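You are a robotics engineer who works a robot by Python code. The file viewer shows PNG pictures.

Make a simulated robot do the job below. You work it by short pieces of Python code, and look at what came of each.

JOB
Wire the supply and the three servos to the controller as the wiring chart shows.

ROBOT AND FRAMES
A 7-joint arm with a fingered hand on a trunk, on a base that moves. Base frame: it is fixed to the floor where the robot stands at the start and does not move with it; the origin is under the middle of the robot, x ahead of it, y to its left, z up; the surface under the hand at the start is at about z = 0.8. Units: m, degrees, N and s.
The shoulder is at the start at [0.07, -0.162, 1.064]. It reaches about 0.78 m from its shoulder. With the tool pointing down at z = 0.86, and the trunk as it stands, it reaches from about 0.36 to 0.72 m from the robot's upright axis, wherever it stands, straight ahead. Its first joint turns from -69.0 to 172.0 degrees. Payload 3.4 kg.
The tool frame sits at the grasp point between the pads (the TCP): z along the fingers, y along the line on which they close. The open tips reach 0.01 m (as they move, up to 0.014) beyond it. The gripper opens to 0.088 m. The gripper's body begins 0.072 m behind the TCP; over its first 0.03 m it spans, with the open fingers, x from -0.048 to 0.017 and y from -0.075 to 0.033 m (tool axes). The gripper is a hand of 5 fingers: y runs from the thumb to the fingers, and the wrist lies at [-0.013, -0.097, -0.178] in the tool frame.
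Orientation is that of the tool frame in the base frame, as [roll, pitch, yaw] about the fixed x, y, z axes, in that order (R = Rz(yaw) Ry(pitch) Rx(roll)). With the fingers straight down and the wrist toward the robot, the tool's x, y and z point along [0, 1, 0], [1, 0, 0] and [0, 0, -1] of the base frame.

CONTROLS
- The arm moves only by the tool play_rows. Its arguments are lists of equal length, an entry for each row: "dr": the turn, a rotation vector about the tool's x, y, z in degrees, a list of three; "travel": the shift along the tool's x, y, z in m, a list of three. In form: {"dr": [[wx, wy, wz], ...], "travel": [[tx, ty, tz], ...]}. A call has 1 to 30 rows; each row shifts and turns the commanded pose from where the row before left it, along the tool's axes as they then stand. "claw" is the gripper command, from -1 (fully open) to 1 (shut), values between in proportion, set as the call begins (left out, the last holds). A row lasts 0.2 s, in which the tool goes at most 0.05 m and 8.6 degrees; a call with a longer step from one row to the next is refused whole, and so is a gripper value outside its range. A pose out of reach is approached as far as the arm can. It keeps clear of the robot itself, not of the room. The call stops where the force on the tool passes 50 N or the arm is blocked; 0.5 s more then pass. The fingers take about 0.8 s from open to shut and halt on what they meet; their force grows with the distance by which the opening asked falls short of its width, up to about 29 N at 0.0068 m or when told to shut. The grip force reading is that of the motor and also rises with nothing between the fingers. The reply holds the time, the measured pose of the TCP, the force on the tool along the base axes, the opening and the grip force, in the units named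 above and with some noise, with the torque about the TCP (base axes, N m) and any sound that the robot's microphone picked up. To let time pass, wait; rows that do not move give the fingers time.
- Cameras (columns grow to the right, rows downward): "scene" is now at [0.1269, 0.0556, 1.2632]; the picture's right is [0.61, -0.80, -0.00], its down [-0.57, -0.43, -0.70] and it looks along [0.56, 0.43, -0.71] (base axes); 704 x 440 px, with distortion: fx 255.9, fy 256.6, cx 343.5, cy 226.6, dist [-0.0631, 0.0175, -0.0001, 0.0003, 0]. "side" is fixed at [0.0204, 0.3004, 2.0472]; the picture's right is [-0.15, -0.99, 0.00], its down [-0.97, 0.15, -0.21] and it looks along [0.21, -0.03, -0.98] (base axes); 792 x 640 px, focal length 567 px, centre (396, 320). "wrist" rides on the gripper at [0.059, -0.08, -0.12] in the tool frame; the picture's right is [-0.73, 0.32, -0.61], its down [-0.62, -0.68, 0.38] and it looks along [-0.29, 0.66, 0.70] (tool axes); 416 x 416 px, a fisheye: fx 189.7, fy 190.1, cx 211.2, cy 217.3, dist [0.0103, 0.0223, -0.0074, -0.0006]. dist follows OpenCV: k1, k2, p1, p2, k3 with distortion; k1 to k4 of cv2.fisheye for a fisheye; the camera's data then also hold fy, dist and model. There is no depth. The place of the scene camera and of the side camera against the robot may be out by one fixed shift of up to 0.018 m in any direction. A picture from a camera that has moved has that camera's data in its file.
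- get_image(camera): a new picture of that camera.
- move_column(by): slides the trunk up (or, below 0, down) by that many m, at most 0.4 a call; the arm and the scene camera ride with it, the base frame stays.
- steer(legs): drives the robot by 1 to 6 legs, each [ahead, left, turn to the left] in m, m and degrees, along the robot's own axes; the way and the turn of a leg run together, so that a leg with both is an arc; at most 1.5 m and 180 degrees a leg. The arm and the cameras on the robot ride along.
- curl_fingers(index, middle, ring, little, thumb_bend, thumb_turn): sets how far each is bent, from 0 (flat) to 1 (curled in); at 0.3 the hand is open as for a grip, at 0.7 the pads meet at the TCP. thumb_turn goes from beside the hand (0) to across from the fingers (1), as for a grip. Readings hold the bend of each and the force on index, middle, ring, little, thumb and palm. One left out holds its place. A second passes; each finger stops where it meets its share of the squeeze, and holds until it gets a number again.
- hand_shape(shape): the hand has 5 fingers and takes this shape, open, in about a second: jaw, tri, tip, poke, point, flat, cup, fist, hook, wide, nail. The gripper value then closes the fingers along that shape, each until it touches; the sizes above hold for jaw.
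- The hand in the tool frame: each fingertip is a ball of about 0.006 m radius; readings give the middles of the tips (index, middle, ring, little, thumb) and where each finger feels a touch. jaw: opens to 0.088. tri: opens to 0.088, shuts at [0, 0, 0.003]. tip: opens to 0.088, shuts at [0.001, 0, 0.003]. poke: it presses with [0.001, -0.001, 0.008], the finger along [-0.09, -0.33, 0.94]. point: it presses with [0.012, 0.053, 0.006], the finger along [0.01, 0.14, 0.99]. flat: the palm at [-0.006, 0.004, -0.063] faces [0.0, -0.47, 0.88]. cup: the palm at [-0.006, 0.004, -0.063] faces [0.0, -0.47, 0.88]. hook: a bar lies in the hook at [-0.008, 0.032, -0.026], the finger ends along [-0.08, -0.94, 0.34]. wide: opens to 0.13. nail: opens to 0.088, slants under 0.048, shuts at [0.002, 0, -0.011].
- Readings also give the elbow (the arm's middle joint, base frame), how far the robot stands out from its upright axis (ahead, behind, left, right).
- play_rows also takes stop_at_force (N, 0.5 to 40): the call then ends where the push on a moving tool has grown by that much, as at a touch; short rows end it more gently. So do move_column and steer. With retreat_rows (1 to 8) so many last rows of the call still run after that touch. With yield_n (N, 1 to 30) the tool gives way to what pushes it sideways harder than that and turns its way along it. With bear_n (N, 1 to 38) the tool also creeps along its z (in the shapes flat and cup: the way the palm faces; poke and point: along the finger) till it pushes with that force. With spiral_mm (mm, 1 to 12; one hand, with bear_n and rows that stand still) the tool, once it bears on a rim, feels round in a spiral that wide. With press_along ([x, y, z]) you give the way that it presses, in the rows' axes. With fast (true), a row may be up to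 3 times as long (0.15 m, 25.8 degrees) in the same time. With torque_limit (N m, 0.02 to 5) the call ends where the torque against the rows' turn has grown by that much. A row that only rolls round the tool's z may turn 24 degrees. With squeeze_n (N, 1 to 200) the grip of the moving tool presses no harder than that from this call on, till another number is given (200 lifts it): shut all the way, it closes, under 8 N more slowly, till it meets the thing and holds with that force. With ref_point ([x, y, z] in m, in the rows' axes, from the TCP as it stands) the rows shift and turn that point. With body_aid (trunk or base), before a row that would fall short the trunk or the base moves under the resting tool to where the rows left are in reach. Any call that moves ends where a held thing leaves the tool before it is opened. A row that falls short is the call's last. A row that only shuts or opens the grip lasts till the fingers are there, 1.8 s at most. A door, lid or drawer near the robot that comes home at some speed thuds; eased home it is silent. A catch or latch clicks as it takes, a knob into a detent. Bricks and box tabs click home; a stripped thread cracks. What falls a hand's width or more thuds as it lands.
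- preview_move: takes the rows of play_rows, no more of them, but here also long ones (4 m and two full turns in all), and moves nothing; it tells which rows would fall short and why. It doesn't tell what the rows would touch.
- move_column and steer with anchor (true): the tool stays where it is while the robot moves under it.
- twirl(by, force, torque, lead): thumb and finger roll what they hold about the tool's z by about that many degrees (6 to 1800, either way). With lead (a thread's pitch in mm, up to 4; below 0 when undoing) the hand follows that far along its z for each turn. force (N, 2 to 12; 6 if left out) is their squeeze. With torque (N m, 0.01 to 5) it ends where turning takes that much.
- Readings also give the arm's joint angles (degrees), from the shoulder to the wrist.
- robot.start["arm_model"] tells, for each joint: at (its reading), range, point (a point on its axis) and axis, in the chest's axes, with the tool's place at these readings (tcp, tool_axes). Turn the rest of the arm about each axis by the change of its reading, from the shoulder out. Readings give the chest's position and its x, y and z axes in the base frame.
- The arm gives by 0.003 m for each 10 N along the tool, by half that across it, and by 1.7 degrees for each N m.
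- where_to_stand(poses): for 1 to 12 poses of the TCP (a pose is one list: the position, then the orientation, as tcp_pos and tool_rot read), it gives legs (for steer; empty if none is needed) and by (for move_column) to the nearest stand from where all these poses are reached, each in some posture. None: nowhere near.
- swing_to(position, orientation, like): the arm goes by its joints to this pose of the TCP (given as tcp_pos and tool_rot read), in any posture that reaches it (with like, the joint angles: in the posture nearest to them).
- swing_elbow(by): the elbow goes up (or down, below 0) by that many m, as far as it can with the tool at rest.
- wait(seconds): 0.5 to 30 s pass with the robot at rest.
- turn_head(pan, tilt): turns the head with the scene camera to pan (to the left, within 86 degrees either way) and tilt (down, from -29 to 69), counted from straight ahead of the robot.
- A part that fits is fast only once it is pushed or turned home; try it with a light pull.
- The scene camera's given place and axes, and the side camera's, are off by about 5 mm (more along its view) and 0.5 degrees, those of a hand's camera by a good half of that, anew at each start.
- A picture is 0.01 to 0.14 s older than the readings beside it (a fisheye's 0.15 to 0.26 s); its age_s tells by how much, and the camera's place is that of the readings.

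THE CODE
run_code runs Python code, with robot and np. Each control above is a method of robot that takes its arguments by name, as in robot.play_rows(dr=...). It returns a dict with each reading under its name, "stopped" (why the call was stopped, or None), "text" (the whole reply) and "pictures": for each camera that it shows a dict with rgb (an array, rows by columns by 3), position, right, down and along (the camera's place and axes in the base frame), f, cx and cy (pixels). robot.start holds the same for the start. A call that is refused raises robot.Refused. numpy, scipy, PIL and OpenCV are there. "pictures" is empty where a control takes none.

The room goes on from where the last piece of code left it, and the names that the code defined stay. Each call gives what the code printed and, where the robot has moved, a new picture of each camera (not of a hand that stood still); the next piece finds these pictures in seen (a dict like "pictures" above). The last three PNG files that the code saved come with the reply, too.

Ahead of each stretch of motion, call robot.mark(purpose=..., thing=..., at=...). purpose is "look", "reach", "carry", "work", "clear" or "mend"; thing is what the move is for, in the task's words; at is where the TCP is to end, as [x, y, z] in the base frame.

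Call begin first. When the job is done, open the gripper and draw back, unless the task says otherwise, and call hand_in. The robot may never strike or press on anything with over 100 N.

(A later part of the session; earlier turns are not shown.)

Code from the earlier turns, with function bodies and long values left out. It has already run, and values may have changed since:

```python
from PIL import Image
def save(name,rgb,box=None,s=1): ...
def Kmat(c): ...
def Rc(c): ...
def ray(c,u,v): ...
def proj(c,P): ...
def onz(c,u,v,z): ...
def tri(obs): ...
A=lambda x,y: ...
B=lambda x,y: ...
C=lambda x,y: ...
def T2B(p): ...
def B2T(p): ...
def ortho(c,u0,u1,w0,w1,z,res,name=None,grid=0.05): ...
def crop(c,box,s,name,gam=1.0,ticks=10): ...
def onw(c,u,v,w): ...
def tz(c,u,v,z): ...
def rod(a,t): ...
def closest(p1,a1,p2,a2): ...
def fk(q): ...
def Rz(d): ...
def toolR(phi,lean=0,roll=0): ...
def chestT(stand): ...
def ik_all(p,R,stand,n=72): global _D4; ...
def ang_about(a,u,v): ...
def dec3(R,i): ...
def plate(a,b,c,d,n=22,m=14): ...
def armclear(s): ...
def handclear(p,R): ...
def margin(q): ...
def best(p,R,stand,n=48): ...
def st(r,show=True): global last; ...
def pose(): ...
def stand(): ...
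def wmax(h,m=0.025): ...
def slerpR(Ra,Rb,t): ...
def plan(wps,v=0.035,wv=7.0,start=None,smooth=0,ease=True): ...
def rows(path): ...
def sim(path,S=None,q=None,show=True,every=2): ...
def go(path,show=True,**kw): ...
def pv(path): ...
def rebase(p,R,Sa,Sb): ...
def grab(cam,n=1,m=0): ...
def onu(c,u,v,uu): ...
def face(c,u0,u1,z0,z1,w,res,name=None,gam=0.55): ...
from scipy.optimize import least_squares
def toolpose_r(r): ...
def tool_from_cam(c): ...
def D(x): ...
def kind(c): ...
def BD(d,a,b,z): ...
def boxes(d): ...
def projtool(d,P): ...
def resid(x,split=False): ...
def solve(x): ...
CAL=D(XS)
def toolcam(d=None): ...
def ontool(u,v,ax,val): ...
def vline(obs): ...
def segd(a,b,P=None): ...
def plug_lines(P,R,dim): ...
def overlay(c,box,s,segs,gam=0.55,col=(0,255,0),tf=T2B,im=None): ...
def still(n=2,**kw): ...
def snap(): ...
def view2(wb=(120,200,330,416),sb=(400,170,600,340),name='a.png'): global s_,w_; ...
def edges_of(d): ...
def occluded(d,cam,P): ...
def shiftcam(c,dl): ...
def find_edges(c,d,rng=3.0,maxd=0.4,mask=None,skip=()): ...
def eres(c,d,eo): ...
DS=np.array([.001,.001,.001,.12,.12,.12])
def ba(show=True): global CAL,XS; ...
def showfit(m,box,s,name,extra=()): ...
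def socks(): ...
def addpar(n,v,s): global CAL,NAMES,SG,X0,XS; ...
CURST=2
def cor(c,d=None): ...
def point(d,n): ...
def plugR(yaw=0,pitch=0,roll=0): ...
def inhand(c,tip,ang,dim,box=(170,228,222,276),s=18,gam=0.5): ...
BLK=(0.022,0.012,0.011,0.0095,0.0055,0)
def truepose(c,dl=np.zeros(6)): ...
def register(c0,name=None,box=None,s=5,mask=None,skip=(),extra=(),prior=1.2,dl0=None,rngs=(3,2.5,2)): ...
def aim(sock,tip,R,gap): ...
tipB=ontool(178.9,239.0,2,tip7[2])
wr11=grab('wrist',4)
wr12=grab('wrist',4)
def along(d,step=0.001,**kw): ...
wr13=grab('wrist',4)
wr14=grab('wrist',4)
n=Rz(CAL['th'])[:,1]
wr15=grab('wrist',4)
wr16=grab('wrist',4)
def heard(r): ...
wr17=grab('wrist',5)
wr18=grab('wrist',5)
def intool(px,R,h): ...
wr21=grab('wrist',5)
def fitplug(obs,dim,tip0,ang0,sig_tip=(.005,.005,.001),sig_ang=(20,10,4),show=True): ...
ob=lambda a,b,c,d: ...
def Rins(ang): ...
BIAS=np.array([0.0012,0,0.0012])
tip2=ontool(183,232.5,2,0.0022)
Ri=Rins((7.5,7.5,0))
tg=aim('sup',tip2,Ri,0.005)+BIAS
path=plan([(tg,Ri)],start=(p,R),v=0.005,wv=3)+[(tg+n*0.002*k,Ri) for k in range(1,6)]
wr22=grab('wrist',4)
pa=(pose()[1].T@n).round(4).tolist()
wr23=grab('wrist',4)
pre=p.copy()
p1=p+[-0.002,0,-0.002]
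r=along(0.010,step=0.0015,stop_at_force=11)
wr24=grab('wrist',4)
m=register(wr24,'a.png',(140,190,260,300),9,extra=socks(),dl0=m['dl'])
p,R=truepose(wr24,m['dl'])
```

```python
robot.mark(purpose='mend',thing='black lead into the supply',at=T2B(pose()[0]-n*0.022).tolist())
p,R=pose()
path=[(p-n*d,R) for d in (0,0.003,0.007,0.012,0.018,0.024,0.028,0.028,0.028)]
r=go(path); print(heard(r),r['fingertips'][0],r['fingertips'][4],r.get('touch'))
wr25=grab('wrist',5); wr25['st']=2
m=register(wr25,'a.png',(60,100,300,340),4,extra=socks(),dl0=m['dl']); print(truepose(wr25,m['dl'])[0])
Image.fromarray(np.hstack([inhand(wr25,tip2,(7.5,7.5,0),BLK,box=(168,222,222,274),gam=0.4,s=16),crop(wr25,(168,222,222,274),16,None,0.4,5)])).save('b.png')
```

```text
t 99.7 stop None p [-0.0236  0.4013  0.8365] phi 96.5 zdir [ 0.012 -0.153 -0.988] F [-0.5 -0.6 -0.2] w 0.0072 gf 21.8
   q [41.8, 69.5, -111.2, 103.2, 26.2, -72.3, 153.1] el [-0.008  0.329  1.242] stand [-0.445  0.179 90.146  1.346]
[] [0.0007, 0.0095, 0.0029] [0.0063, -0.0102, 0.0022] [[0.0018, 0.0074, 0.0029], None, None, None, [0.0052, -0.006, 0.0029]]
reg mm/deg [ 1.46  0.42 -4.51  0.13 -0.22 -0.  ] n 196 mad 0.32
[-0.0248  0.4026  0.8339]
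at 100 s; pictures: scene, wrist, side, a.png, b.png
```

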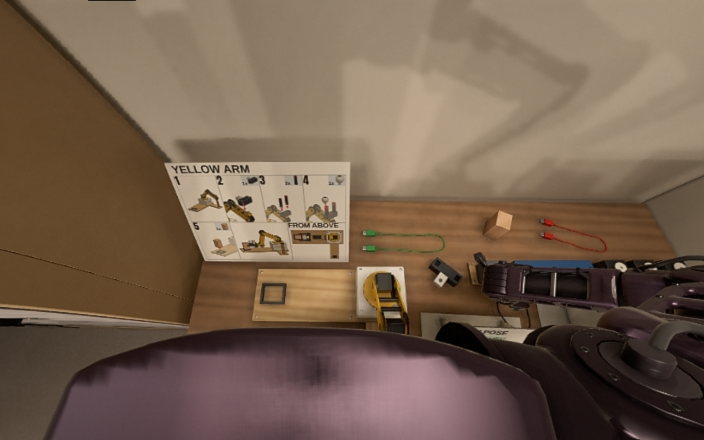

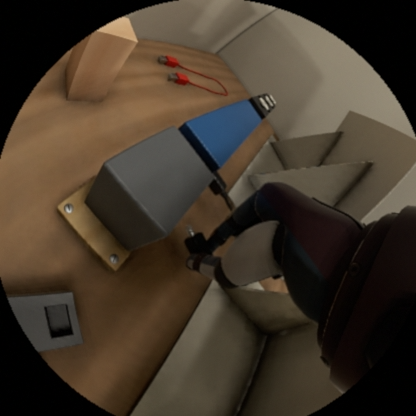

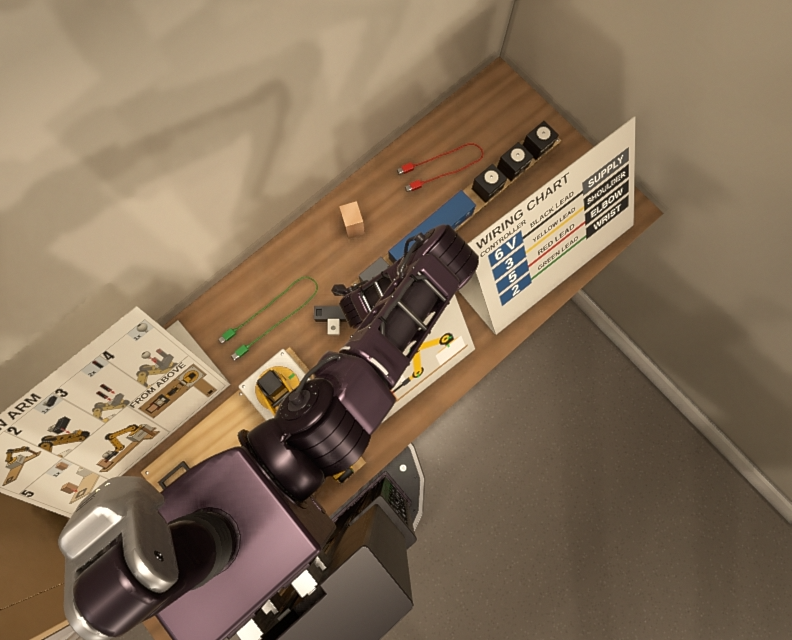

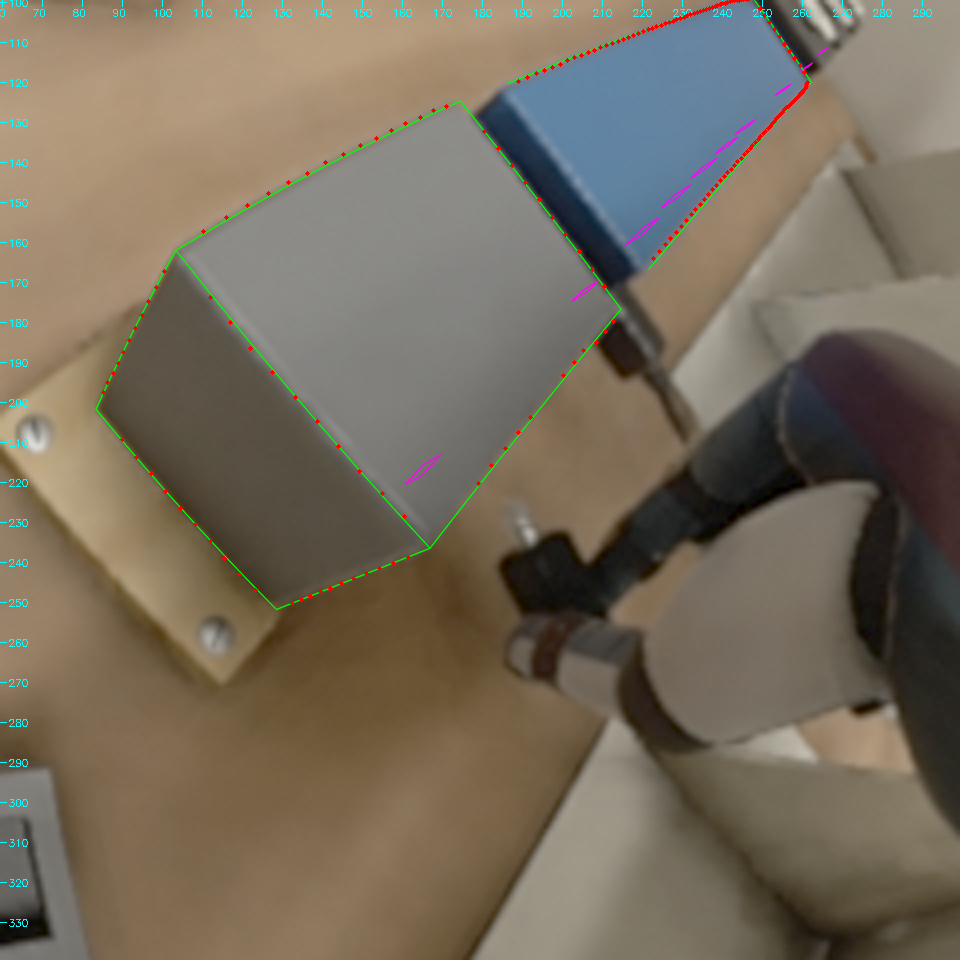

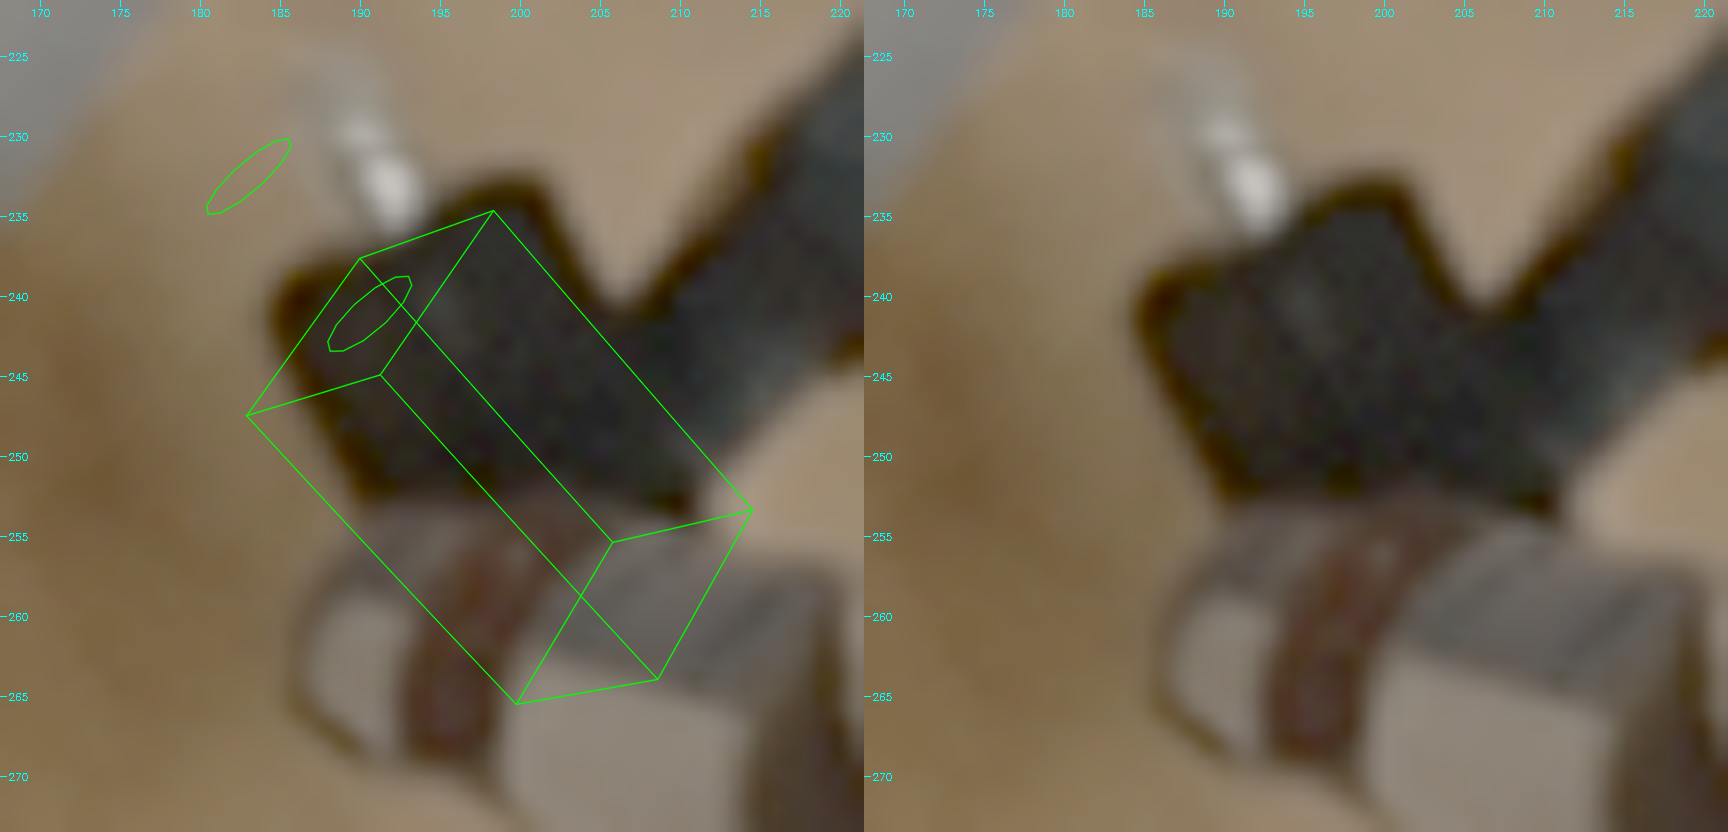

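```python
r=still(15,squeeze_n=15); print(r['fingertips'][0],r['fingertips'][4],r.get('touch'))
wr26=grab('wrist',6); wr26['st']=2
Image.fromarray(np.hstack([inhand(wr26,tip2,(7.5,7.5,0),BLK,box=(168,222,222,274),gam=0.4,s=16),crop(wr26,(168,222,222,274),16,None,0.4,5)])).save('b.png')
```

```text
t 102.8 stop None p [-0.0238  0.4014  0.8365] phi 96.7 zdir [ 0.009 -0.153 -0.988] F [-0.2 -0.5  0.7] w 0.0084 gf 14.0
   q [41.8, 69.5, -111.1, 103.2, 26.2, -72.3, 153.1] el [-0.008  0.329  1.242] stand [-0.445  0.179 90.146  1.346]
[0.0007, 0.0095, 0.0029] [0.0007, -0.0107, 0.0024] [[0.0017, 0.0065, 0.0026], None, None, None, [0.0009, -0.0074, 0.0025]]
at 103 s; pictures: scene, wrist, side, b.png
```

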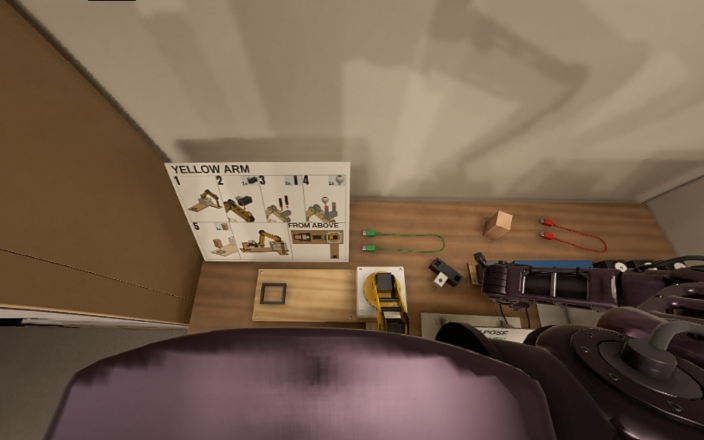

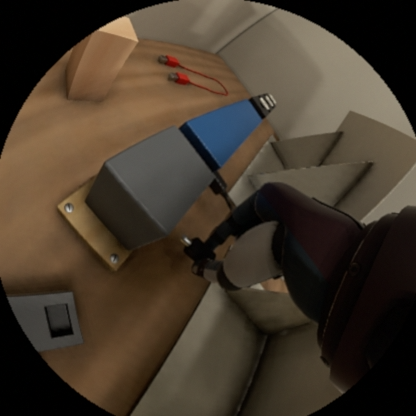

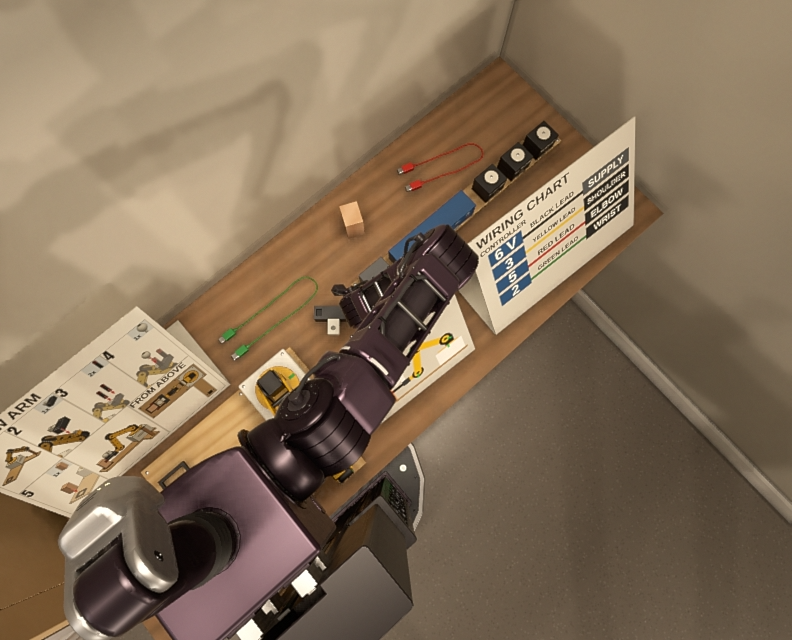

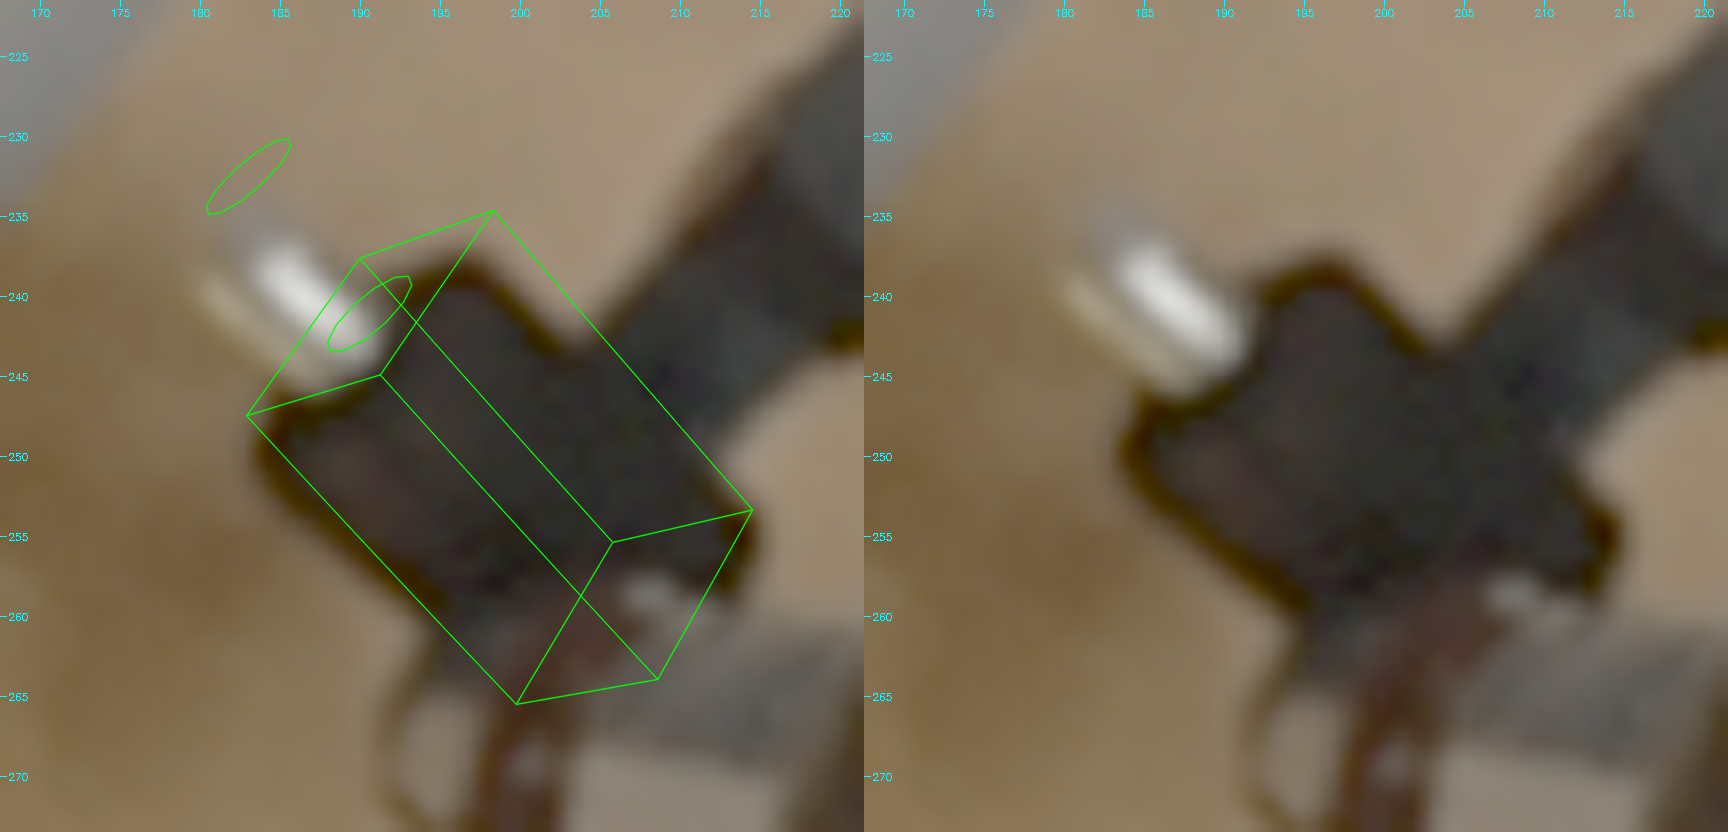

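```python
print(fitplug(ob((181.3,237.5),(196.3,237.5),(183.3,250),(214.7,254.5)),BLK,(0.025,0,0.003),(0,7,0),sig_tip=(.005,.005,.002)))
m=register(wr26,None,dl0=np.array([0.001,0,-0.002,0,0,0]),prior=0.8)
tip2=ontool(181.3,237.5,2,0.0026); print(tip2)
Ri=Rins((0.7,7.8,0)); p,R=truepose(wr26,m['dl']); tg=aim('sup',tip2,Ri,0.005)+BIAS; print(p,tg,tg-p,pose()[0])
```

```text
tip [0.0254 0.0015 0.0032] ang [ 3.1  2.9 -3.5] +- [0.6 1.2 1.7 2.  2.6 3.4] res [-0.3 -1.1  0.3  0.6  0.4  0.9 -0.3 -0.3]
(array([0.0254, 0.0015, 0.0032]), array([ 3.0971,  2.9356, -3.4811]))
reg mm/deg [ 1.42  0.17 -4.78  0.15 -0.2   0.01] n 196 mad 0.34
[0.0249 0.0004 0.0026]
[-0.025   0.4026  0.8335] [-0.0259  0.4183  0.8368] [-0.001   0.0157  0.0033] [-0.0238  0.4014  0.8365]
at 103 s; pictures: none, as the robot has not moved
```

```python
def reg2(c0,zread,name=None,box=None,s=5,extra=(),dl0=None,mask=None,skip=(),DZ=-0.0022,rngs=(3.5,2.5,2)):
    "height from the readings (mean of TCP reading and camera data), the rest from the box edges"
    c=cor(c0); zc=truepose(c0)[0][2]; dz=(zread+zc)/2+DZ-zc
    dl=np.zeros(6) if dl0 is None else np.array(dl0); dl[2]=dz; sg=np.array([.003,.003,1e-5,.1,.1,.1])
    for rng in rngs:
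        eo=find_edges(shiftcam(c,dl),CAL,rng,mask=mask,skip=skip)
        def f(x):
            r,w=eres(shiftcam(c,x),CAL,eo); return np.r_[r*w,(x-[0,0,dz,0,0,0])/sg]
        dl=least_squares(f,dl,x_scale=DS,loss='soft_l1',f_scale=1.5).x
    r,w=eres(shiftcam(c,dl),CAL,eo); print('reg',(dl*[1e3,1e3,1e3,1,1,1]).round(2),'n',len(r),'mad %.2f'%np.median(abs(r)),end=' ')
    m=dict(c=c0,pts={},eo=eo,dl=dl)
    if name: showfit(m,box,s,name,extra)
    return m
for c,z in [(wr11,0.8376),(wr12,0.8378),(wr13,0.8372),(wr14,0.8378),(wr15,0.8387),(wr16,0.839)]:
    mm=reg2(c,z,dl0=[0.0006,0,0,0,0,0]); p,R=truepose(c,mm['dl']); print((p+R@tipB-point(CAL,'6V'))*1000)
for c,z in [(wr22,0.8373),(wr23,0.8377),(wr24,0.8367),(wr26,0.8365)]:
    m=reg2(c,z,dl0=[0.001,0,0,0,0,0]); p,R=truepose(c,m['dl']); print((p+R@tip2-point(CAL,'sup'))*1000)
# the seated plug seen from the side, in the later pictures
for c,z in [(wr17,0.8332),(wr18,0.8095),(wr21,0.8376)]:
    mm=reg2(c,z,dl0=[0.001,0,0,0,0,0]); print(); c['dl']=mm['dl']
ims=[overlay(shiftcam(cor(c),c['dl']),b,12,plug_lines(point(CAL,'6V')+[0.0015,0.008-0.0205,0.001],Rz(90.5),BLK),gam=0.45) for c,b in [(wr17,(185,155,225,205)),(wr18,(212,148,252,198)),(wr21,(192,152,232,202))]]
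Image.fromarray(np.hstack(ims)).save('a.png')
```

```text
reg [ 1.16  0.74 -2.28 -0.02 -0.16 -0.01] n 209 mad 0.30 [1.8075 0.805  0.6771]
reg [ 0.37  0.72 -2.7   0.09 -0.33  0.06] n 214 mad 0.26 [2.3806 6.2257 0.9712]
reg [ 0.52 -0.65 -2.16  0.02 -0.59  0.18] n 207 mad 0.17 [2.7672 7.6517 0.0749]
reg [ 0.94 -1.18 -2.67  0.09 -0.22  0.11] n 221 mad 0.24 [2.4849 8.6457 0.7164]
reg [ 0.44 -0.29 -1.86  0.12 -0.16  0.06] n 207 mad 0.28 [1.2203 6.3617 0.8628]
reg [ 0.62  0.42 -2.2  -0.05 -0.12 -0.05] n 207 mad 0.30 [0.7592 5.6849 1.626 ]
reg [ 0.52  0.23 -1.73  0.09 -0.04 -0.02] n 169 mad 0.40 [-2.4497 -1.7088 -0.894 ]
reg [-0.13 -1.16 -3.43  0.03 -0.03  0.11] n 183 mad 0.22 [0.358  1.3373 0.6575]
reg [ 1.66 -0.9  -2.02  0.01 -0.04  0.02] n 159 mad 0.21 [ 0.3482  2.688  -1.9149]
reg [ 1.41  0.36 -3.03  0.04  0.11  0.  ] n 188 mad 0.29 [ -0.6701 -20.9453  -1.1449]
reg [ 1.63 -0.08 -1.93  0.05 -0.51  0.02] n 204 mad 0.30 
reg [ 2.52  0.53 -2.87  0.01  0.01 -0.01] n 202 mad 0.34 
reg [ 0.43  0.18 -2.06  0.01  0.04 -0.01] n 177 mad 0.18
at 103 s; pictures: a.png
```

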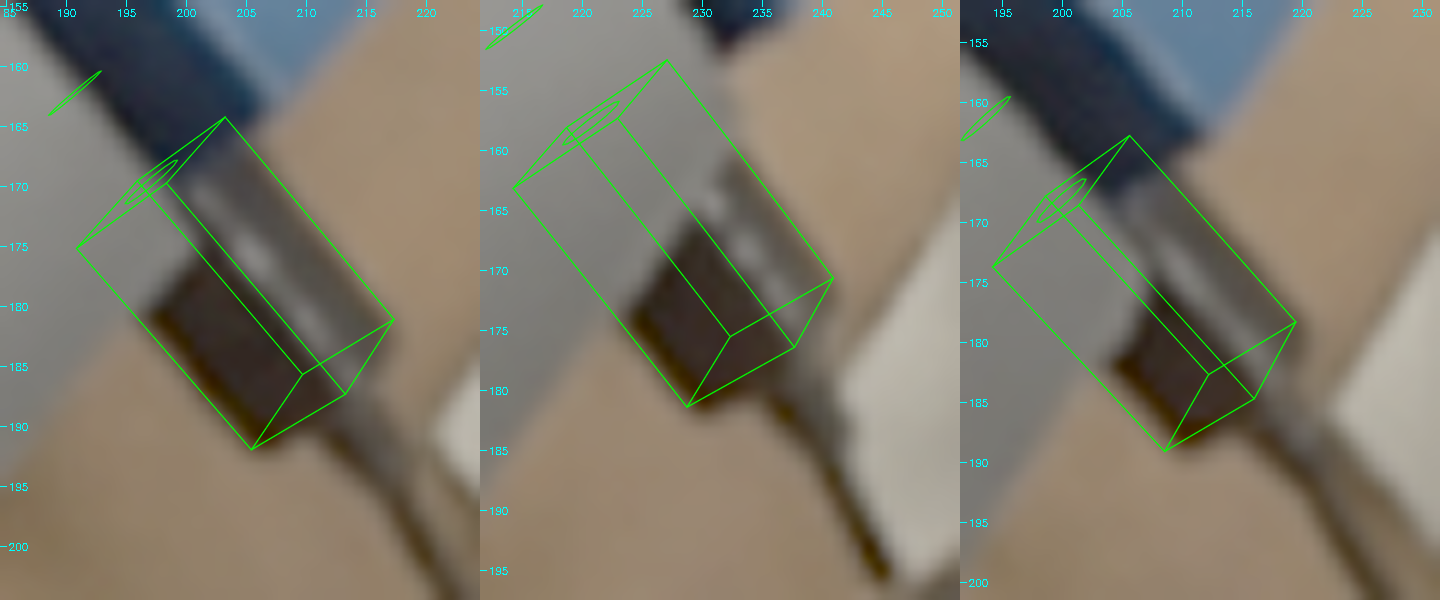

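```python
p,R=truepose(wr26,m['dl']); tg=aim('sup',tip2,Ri,0.005)+[0.0009,0,0.0009]; print(tg-p)
robot.mark(purpose='work',thing='black lead into the supply',at=T2B(tg+n*0.012).tolist())
path=plan([(tg,Ri)],start=(p,R),v=0.005,wv=3)+[(tg+n*0.002*k,Ri) for k in range(1,7)]
r=go(path,stop_at_force=3,show=False); st(r); print(heard(r),r['fingertips'][0],r['fingertips'][4],r['wrist_torque'])
def check(sock,tip,name='a.png',box=(130,180,260,300)):
    global m,wl
    wl=grab('wrist',4); wl['st']=CURST
    m=reg2(wl,pose()[0][2],name,box,8,extra=socks(),dl0=m['dl']); p,R=truepose(wl,m['dl']); print('tip-socket',((p+R@tip-point(CAL,sock))*1000).round(1)); return p,R
p,R=check('sup',tip2)
```

```text
[-0.0007  0.0157  0.0016]
clock: 105.4
tcp_pos: [0.3444, 0.2465, 0.8392]
tool_rot: [-179.7, 8.0, 33.4]
wrist_force: [0.4, -1.5, -0.5]
wrist_torque: [-0.02, -0.03, -0.02]
width: 0.0084
finger_force: 14.7
shape: tip
bend: [0.66, 1.0, 1.0, 1.0, 0.66, 1.0]
finger forces: [14.6, 0.0, 0.1, 0.1, 14.0, 0.0]
fingertips: [[0.0007, 0.0095, 0.0029], [-0.007, -0.002, -0.0504], [-0.0215, -0.0038, -0.0549], [-0.0303, -0.0044, -0.0585], [-0.0007, -0.0102, 0.0013]]
touch: [[0.0019, 0.0066, 0.0032], -, -, -, [0.0001, -0.0064, 0.0032]]
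joint angles: [43.2, 67.8, -108.2, 100.3, 32.0, -73.6, 153.0]
elbow: [0.2793, 0.1896, 1.2339]
joints allow a turn about the tool's z of: [50.0, -90.0]
trunk travel left (down, up): [-0.833, 0.107]
robot x, y, heading: [-0.0904, 0.4697, 32.4]
stands out: [0.338, 0.261, 0.261, 0.508]
chest position: [-0.0866, 0.4716, 1.3465]
chest axes: [[0.8438, 0.5366, 0.0001], [-0.5366, 0.8438, 0.0025], [0.0012, -0.0021, 1.0]]
head pan, tilt: [0.0, 65.9]
stopped in row 10: the force on the tool changed by as much as was asked; the commanded pose now lies on the row's line, as far along as the tool got
t 105.4 stop stopped in row 10: the force on the tool changed by as much as was asked; the commanded pose now lies on the row's line, as far along as the tool got p [-0.0243  0.4228  0.8392] phi 91.1 zdir [-0.003 -0.139 -0.99 ] F [ 1.5 -0.5 -0.5] w 0.0084 gf 14.7
   q [43.2, 67.8, -108.2, 100.3, 32.0, -73.6, 153.0] el [-0.011  0.337  1.234] stand [-0.445  0.179 90.154  1.346]
[] [0.0007, 0.0095, 0.0029] [-0.0007, -0.0102, 0.0013] [-0.02, -0.03, -0.02]
reg [ 0.87  0.32 -2.5  -0.03 -0.02  0.09] n 93 mad 0.25 tip-socket [ 0.8 -0.2  1.6]
at 105 s; pictures: scene, wrist, side, a.png
```

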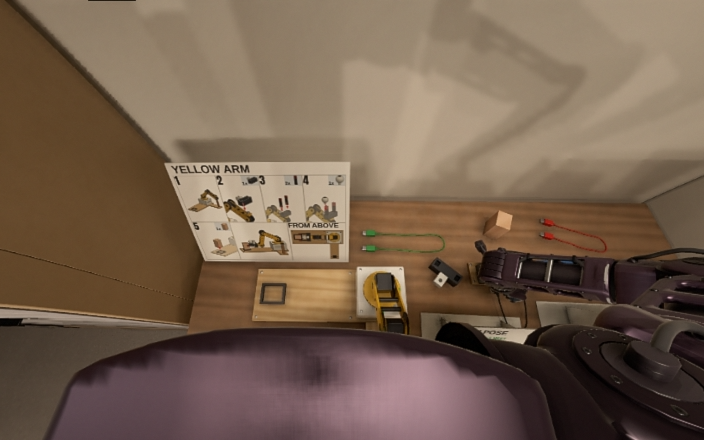

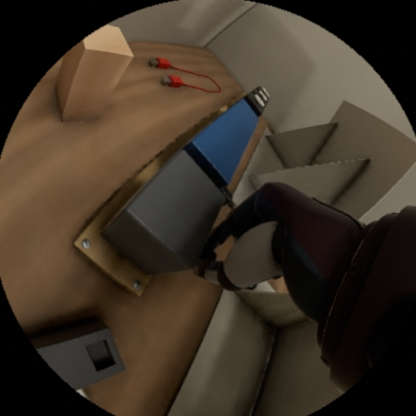

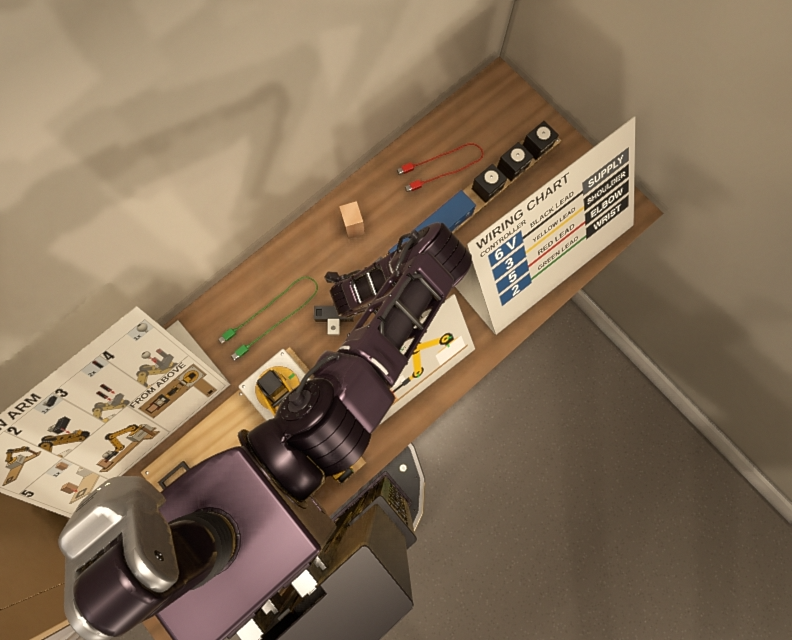

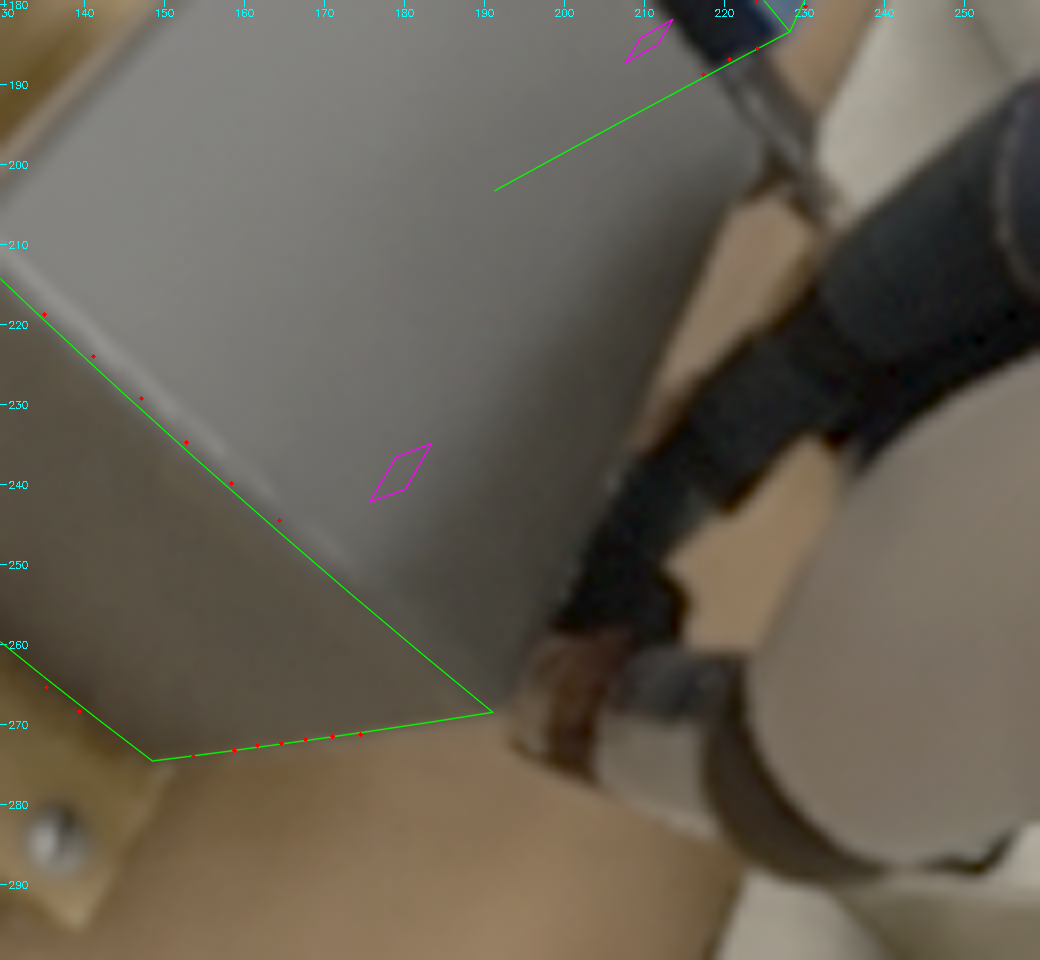

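```python
p,R=pose(); pre=p.copy(); p1=p+[0.0012,0,-0.0003]
path=[(p,R)]+[(p1+n*0.0015*k,R) for k in range(1,14)]
r=go(path,stop_at_force=13,show=False); txt=r['stopped']; r['stopped']=bool(txt); st(r); print(txt,heard(r),(pose()[0]-pre)*1000,r['fingertips'][0],r['fingertips'][4],r['wrist_torque'])
p,R=check('sup',tip2)
```

```text
clock: 108.1
tcp_pos: [0.3503, 0.2501, 0.8392]
tool_rot: [-179.7, 8.2, 33.4]
wrist_force: [-1.6, 1.4, -0.4]
wrist_torque: [-0.01, 0.05, 0.01]
width: 0.0069
finger_force: 14.8
shape: tip
bend: [0.7, 1.0, 1.0, 1.0, 0.67, 1.0]
finger forces: [10.1, 0.0, 0.1, 0.0, 12.4, 0.0]
fingertips: [[0.0021, 0.0069, 0.0029], [-0.007, -0.002, -0.0504], [-0.0215, -0.0038, -0.0549], [-0.0303, -0.0044, -0.0585], [0.0039, -0.0073, 0.0017]]
touch: [[0.0021, 0.0068, 0.0031], -, -, -, [0.004, -0.0065, 0.0017]]
joint angles: [43.3, 67.2, -107.3, 99.0, 33.1, -73.6, 151.6]
elbow: [0.2819, 0.1945, 1.2363]
joints allow a turn about the tool's z of: [50.0, -90.0]
trunk travel left (down, up): [-0.833, 0.107]
robot x, y, heading: [-0.0902, 0.4698, 32.4]
stands out: [0.345, 0.261, 0.261, 0.505]
chest position: [-0.0883, 0.4718, 1.3469]
chest axes: [[0.8435, 0.5371, 0.0005], [-0.5371, 0.8435, 0.0019], [0.0006, -0.0019, 1.0]]
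head pan, tilt: [0.0, 65.9]
stopped in row 11: the force on the tool changed by as much as was asked; the commanded pose now lies on the row's line, as far along as the tool got
t 108.1 stop True p [-0.0242  0.4297  0.8392] phi 91.1 zdir [-0.002 -0.143 -0.99 ] F [-2.  -0.6 -0.4] w 0.0069 gf 14.8
   q [43.3, 67.2, -107.3, 99.0, 33.1, -73.6, 151.6] el [-0.014  0.342  1.236] stand [-0.446  0.177 90.187  1.347]
stopped in row 11: the force on the tool changed by as much as was asked; the commanded pose now lies on the row's line, as far along as the tool got [] [0.1097 6.9107 0.    ] [0.0021, 0.0069, 0.0029] [0.0039, -0.0073, 0.0017] [-0.01, 0.05, 0.01]
reg [-0.36  1.08 -2.25  0.02 -0.02 -0.01] n 92 mad 0.29 tip-socket [0.3 8.7 1.2]
at 108 s; pictures: scene, wrist, side, a.png
```

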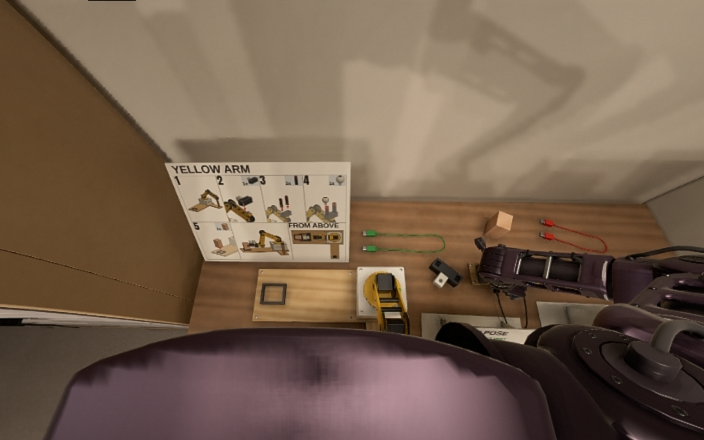

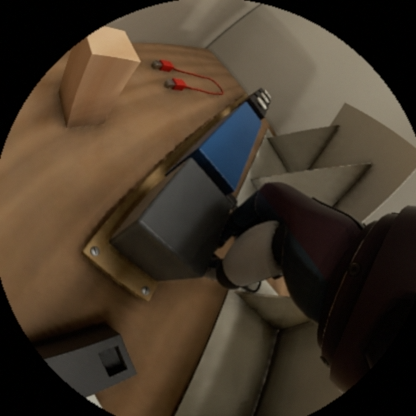

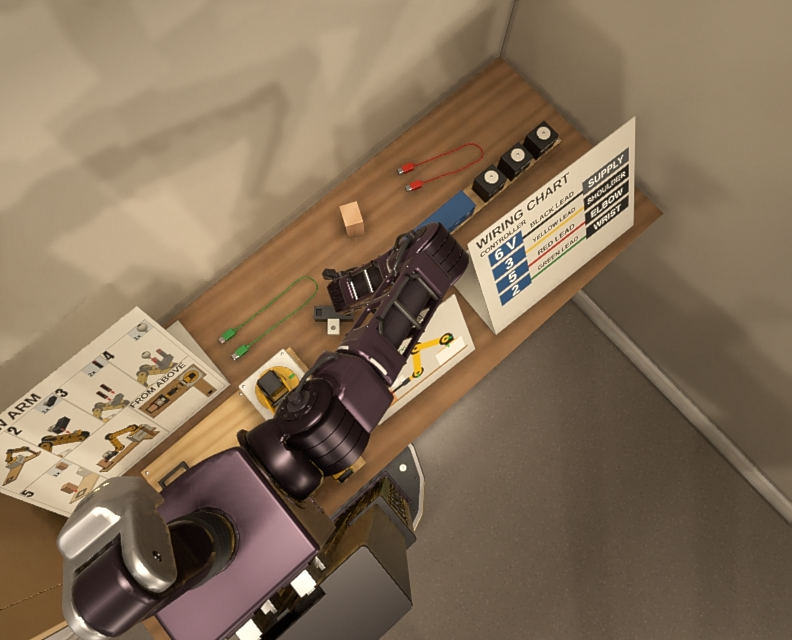

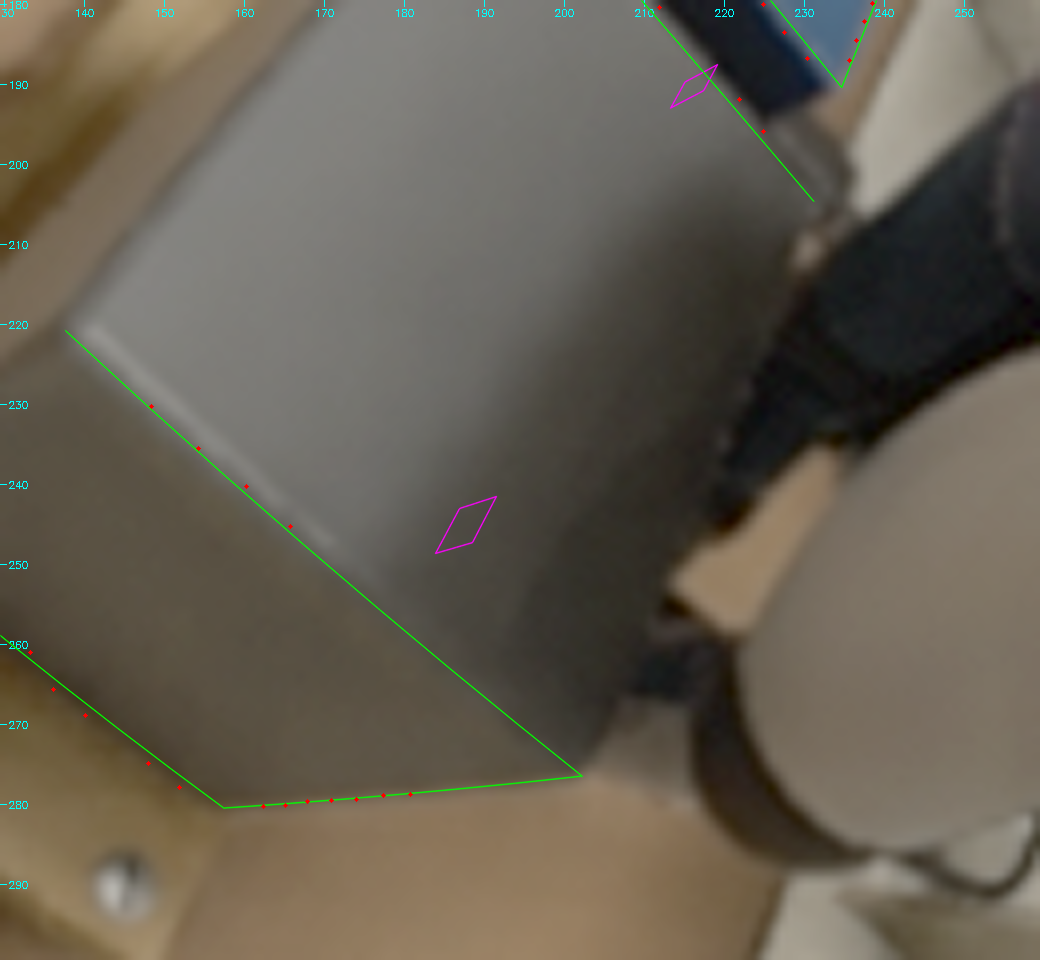

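```python
p,R=pose(); pre=p.copy()
r=go([(p-n*d,R) for d in (0,0.002,0.004,0.004,0.004,0.004)]); print(heard(r),(pose()[0]-pre)*1000,B2T(r['mean force']),r['fingertips'][0],r['fingertips'][4],r.get('touch'),r['finger forces'])
p,R=check('sup',tip2,box=(170,215,280,310))
sd_=grab('side',3); crop(sd_,(350,260,430,340),10,'b.png',0.6,10);
```

```text
t 109.4 stop None p [-0.0241  0.4277  0.8394] phi 91.2 zdir [-0.004 -0.134 -0.991] F [-2.4  4.4 -0.3] w 0.0068 gf 14.9
   q [42.8, 67.7, -107.3, 99.6, 32.0, -73.1, 152.5] el [-0.013  0.341  1.235] stand [-0.444  0.18  90.154  1.346]
[] [ 0.1059 -2.0782  0.2   ] [-2.1488  3.2632 -0.68  ] [0.003, 0.0067, 0.0025] [0.0039, -0.0073, 0.0017] [[0.0016, 0.0074, 0.0027], None, None, None, [0.0048, -0.0073, 0.0021]] [12.0, 0.1, 0.0, 0.1, 14.9, 0.0]
reg [ 1.74 -0.24 -2.21 -0.02 -0.06 -0.01] n 89 mad 0.16 tip-socket [0.9 5.7 1.7]
at 110 s; pictures: scene, wrist, side, a.png, b.png
```

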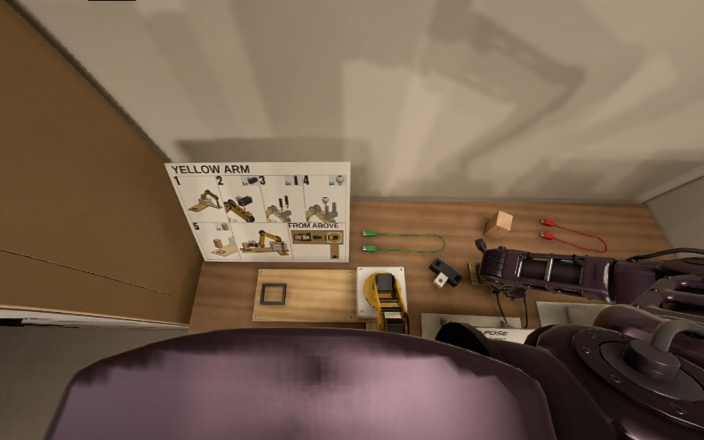

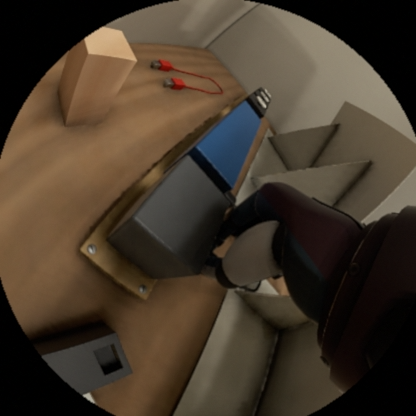

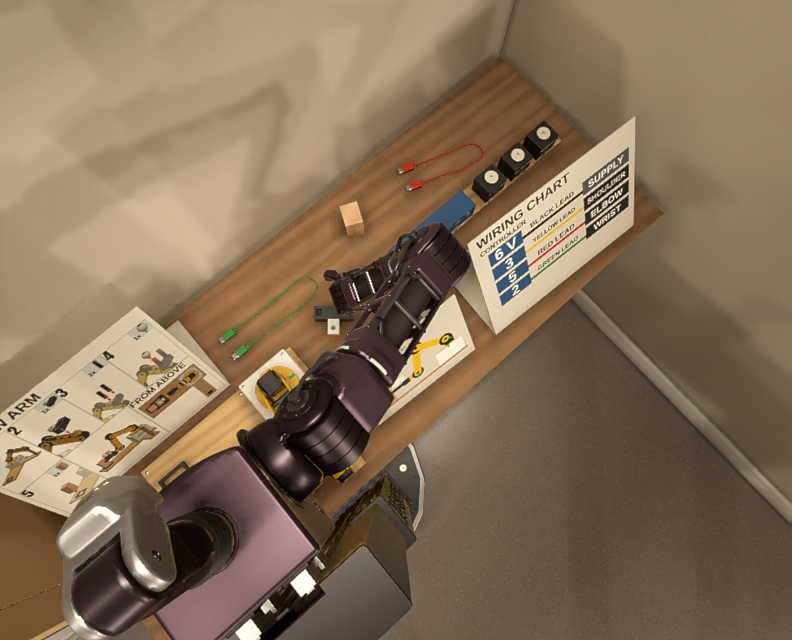

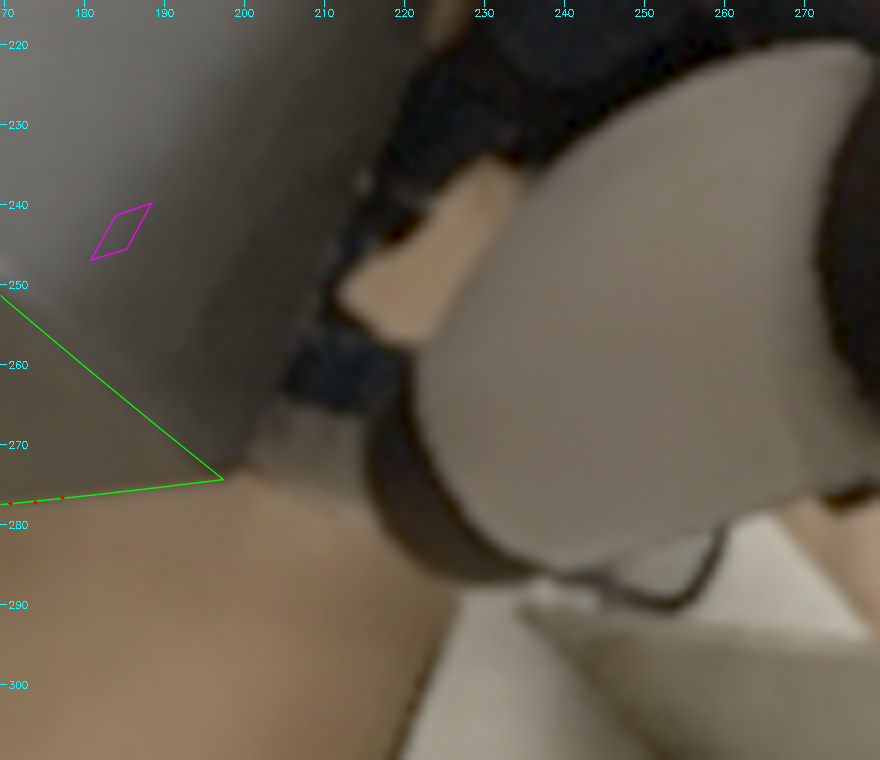

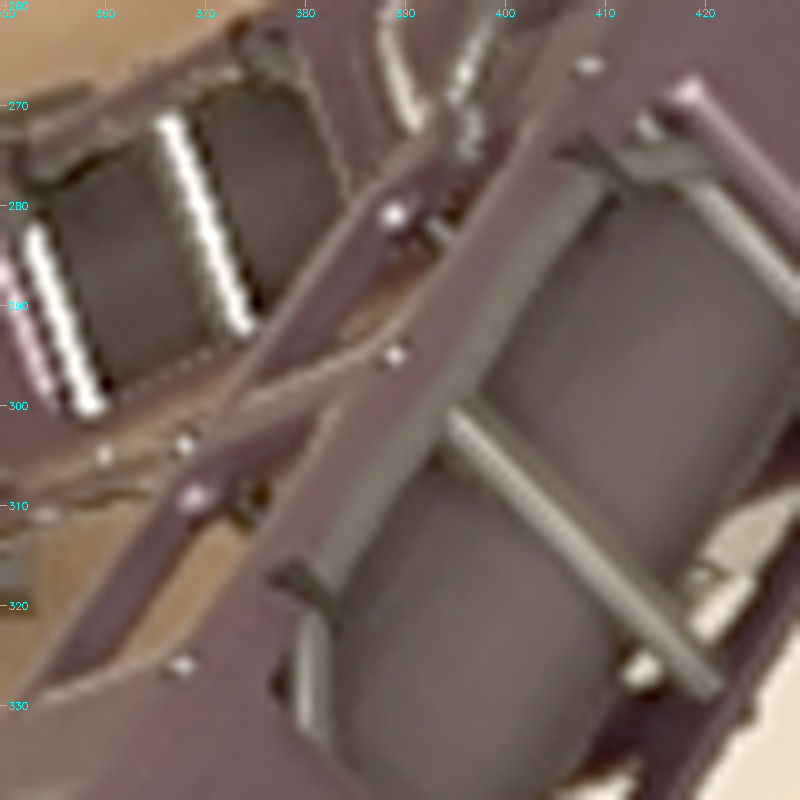

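```python
p,R=pose()
robot.mark(purpose='clear',thing='black lead',at=T2B([-0.07,0.405,0.885]).tolist())
path=[(p,R)]+[(p+n*0.002,R)]*2+plan([(p+[0,-0.004,0.028],R),((-0.07,0.405,0.885),toolR(90,0,0))],start=(p+n*0.002,R),v=0.02,smooth=6)[1:]; sim(path)
r=go(path,claw=0.42); print(heard(r))
wr27=grab('wrist',6); wr27['st']=2
m=reg2(wr27,pose()[0][2],dl0=m['dl']); cc=shiftcam(cor(wr27),m['dl']); print(B2T(cc['position']))
segs=plug_lines(point(CAL,'6V')+[0.0015,0.0073-0.0205,0.001],Rz(90.5),BLK)+plug_lines(point(CAL,'sup')+[0.001,0.0073-0.0205,0.001],Rz(90.5),BLK)
q_=proj(cc,T2B([point(CAL,'sup'),point(CAL,'6V')])); b=(int(q_[:,0].min()-15),int(q_[:,1].min()-15),int(q_[:,0].max()+35),int(q_[:,1].max()+35))
Image.fromarray(np.hstack([overlay(cc,b,10,segs,gam=0.45),crop(cc,b,10,None,0.45,5)])).save('a.png')
```

```text
0 [-0.024  0.43   0.839] err 0.000 [  43.   67. -107.   99.   32.  -73.  152.] el [-0.01  0.34  1.24] arm 0.067 hand 0.059
2 [-0.024  0.428  0.849] err 0.000 [  44.   69. -107.  102.   32.  -74.  152.] el [-0.01  0.34  1.24] arm 0.068 hand 0.056
4 [-0.044  0.415  0.875] err 0.000 [  44.   73. -107.  113.   28.  -80.  158.] el [0.   0.33 1.26] arm 0.064 hand 0.038
6 [-0.07   0.405  0.885] err 0.003 [  57.   70. -126.  119.   25.  -81.  172.] el [-0.    0.35  1.26] arm 0.056 hand 0.021
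t 111.7 stop None p [-0.0663  0.4032  0.8833] phi 90.1 zdir [-0.007 -0.002 -1.   ] F [-0.7  0.2  0.4] w 0.0233 gf 0.1
   q [56.1, 70.6, -125.6, 119.1, 24.7, -81.4, 171.8] el [-0.004  0.347  1.264] stand [-0.447  0.179 90.146  1.348]
[]
reg [ 0.6  -0.21 -2.83 -0.03 -0.02  0.1 ] n 185 mad 0.21 [-0.1458  0.4646  1.001 ]
at 112 s; pictures: scene, wrist, side, a.png
```

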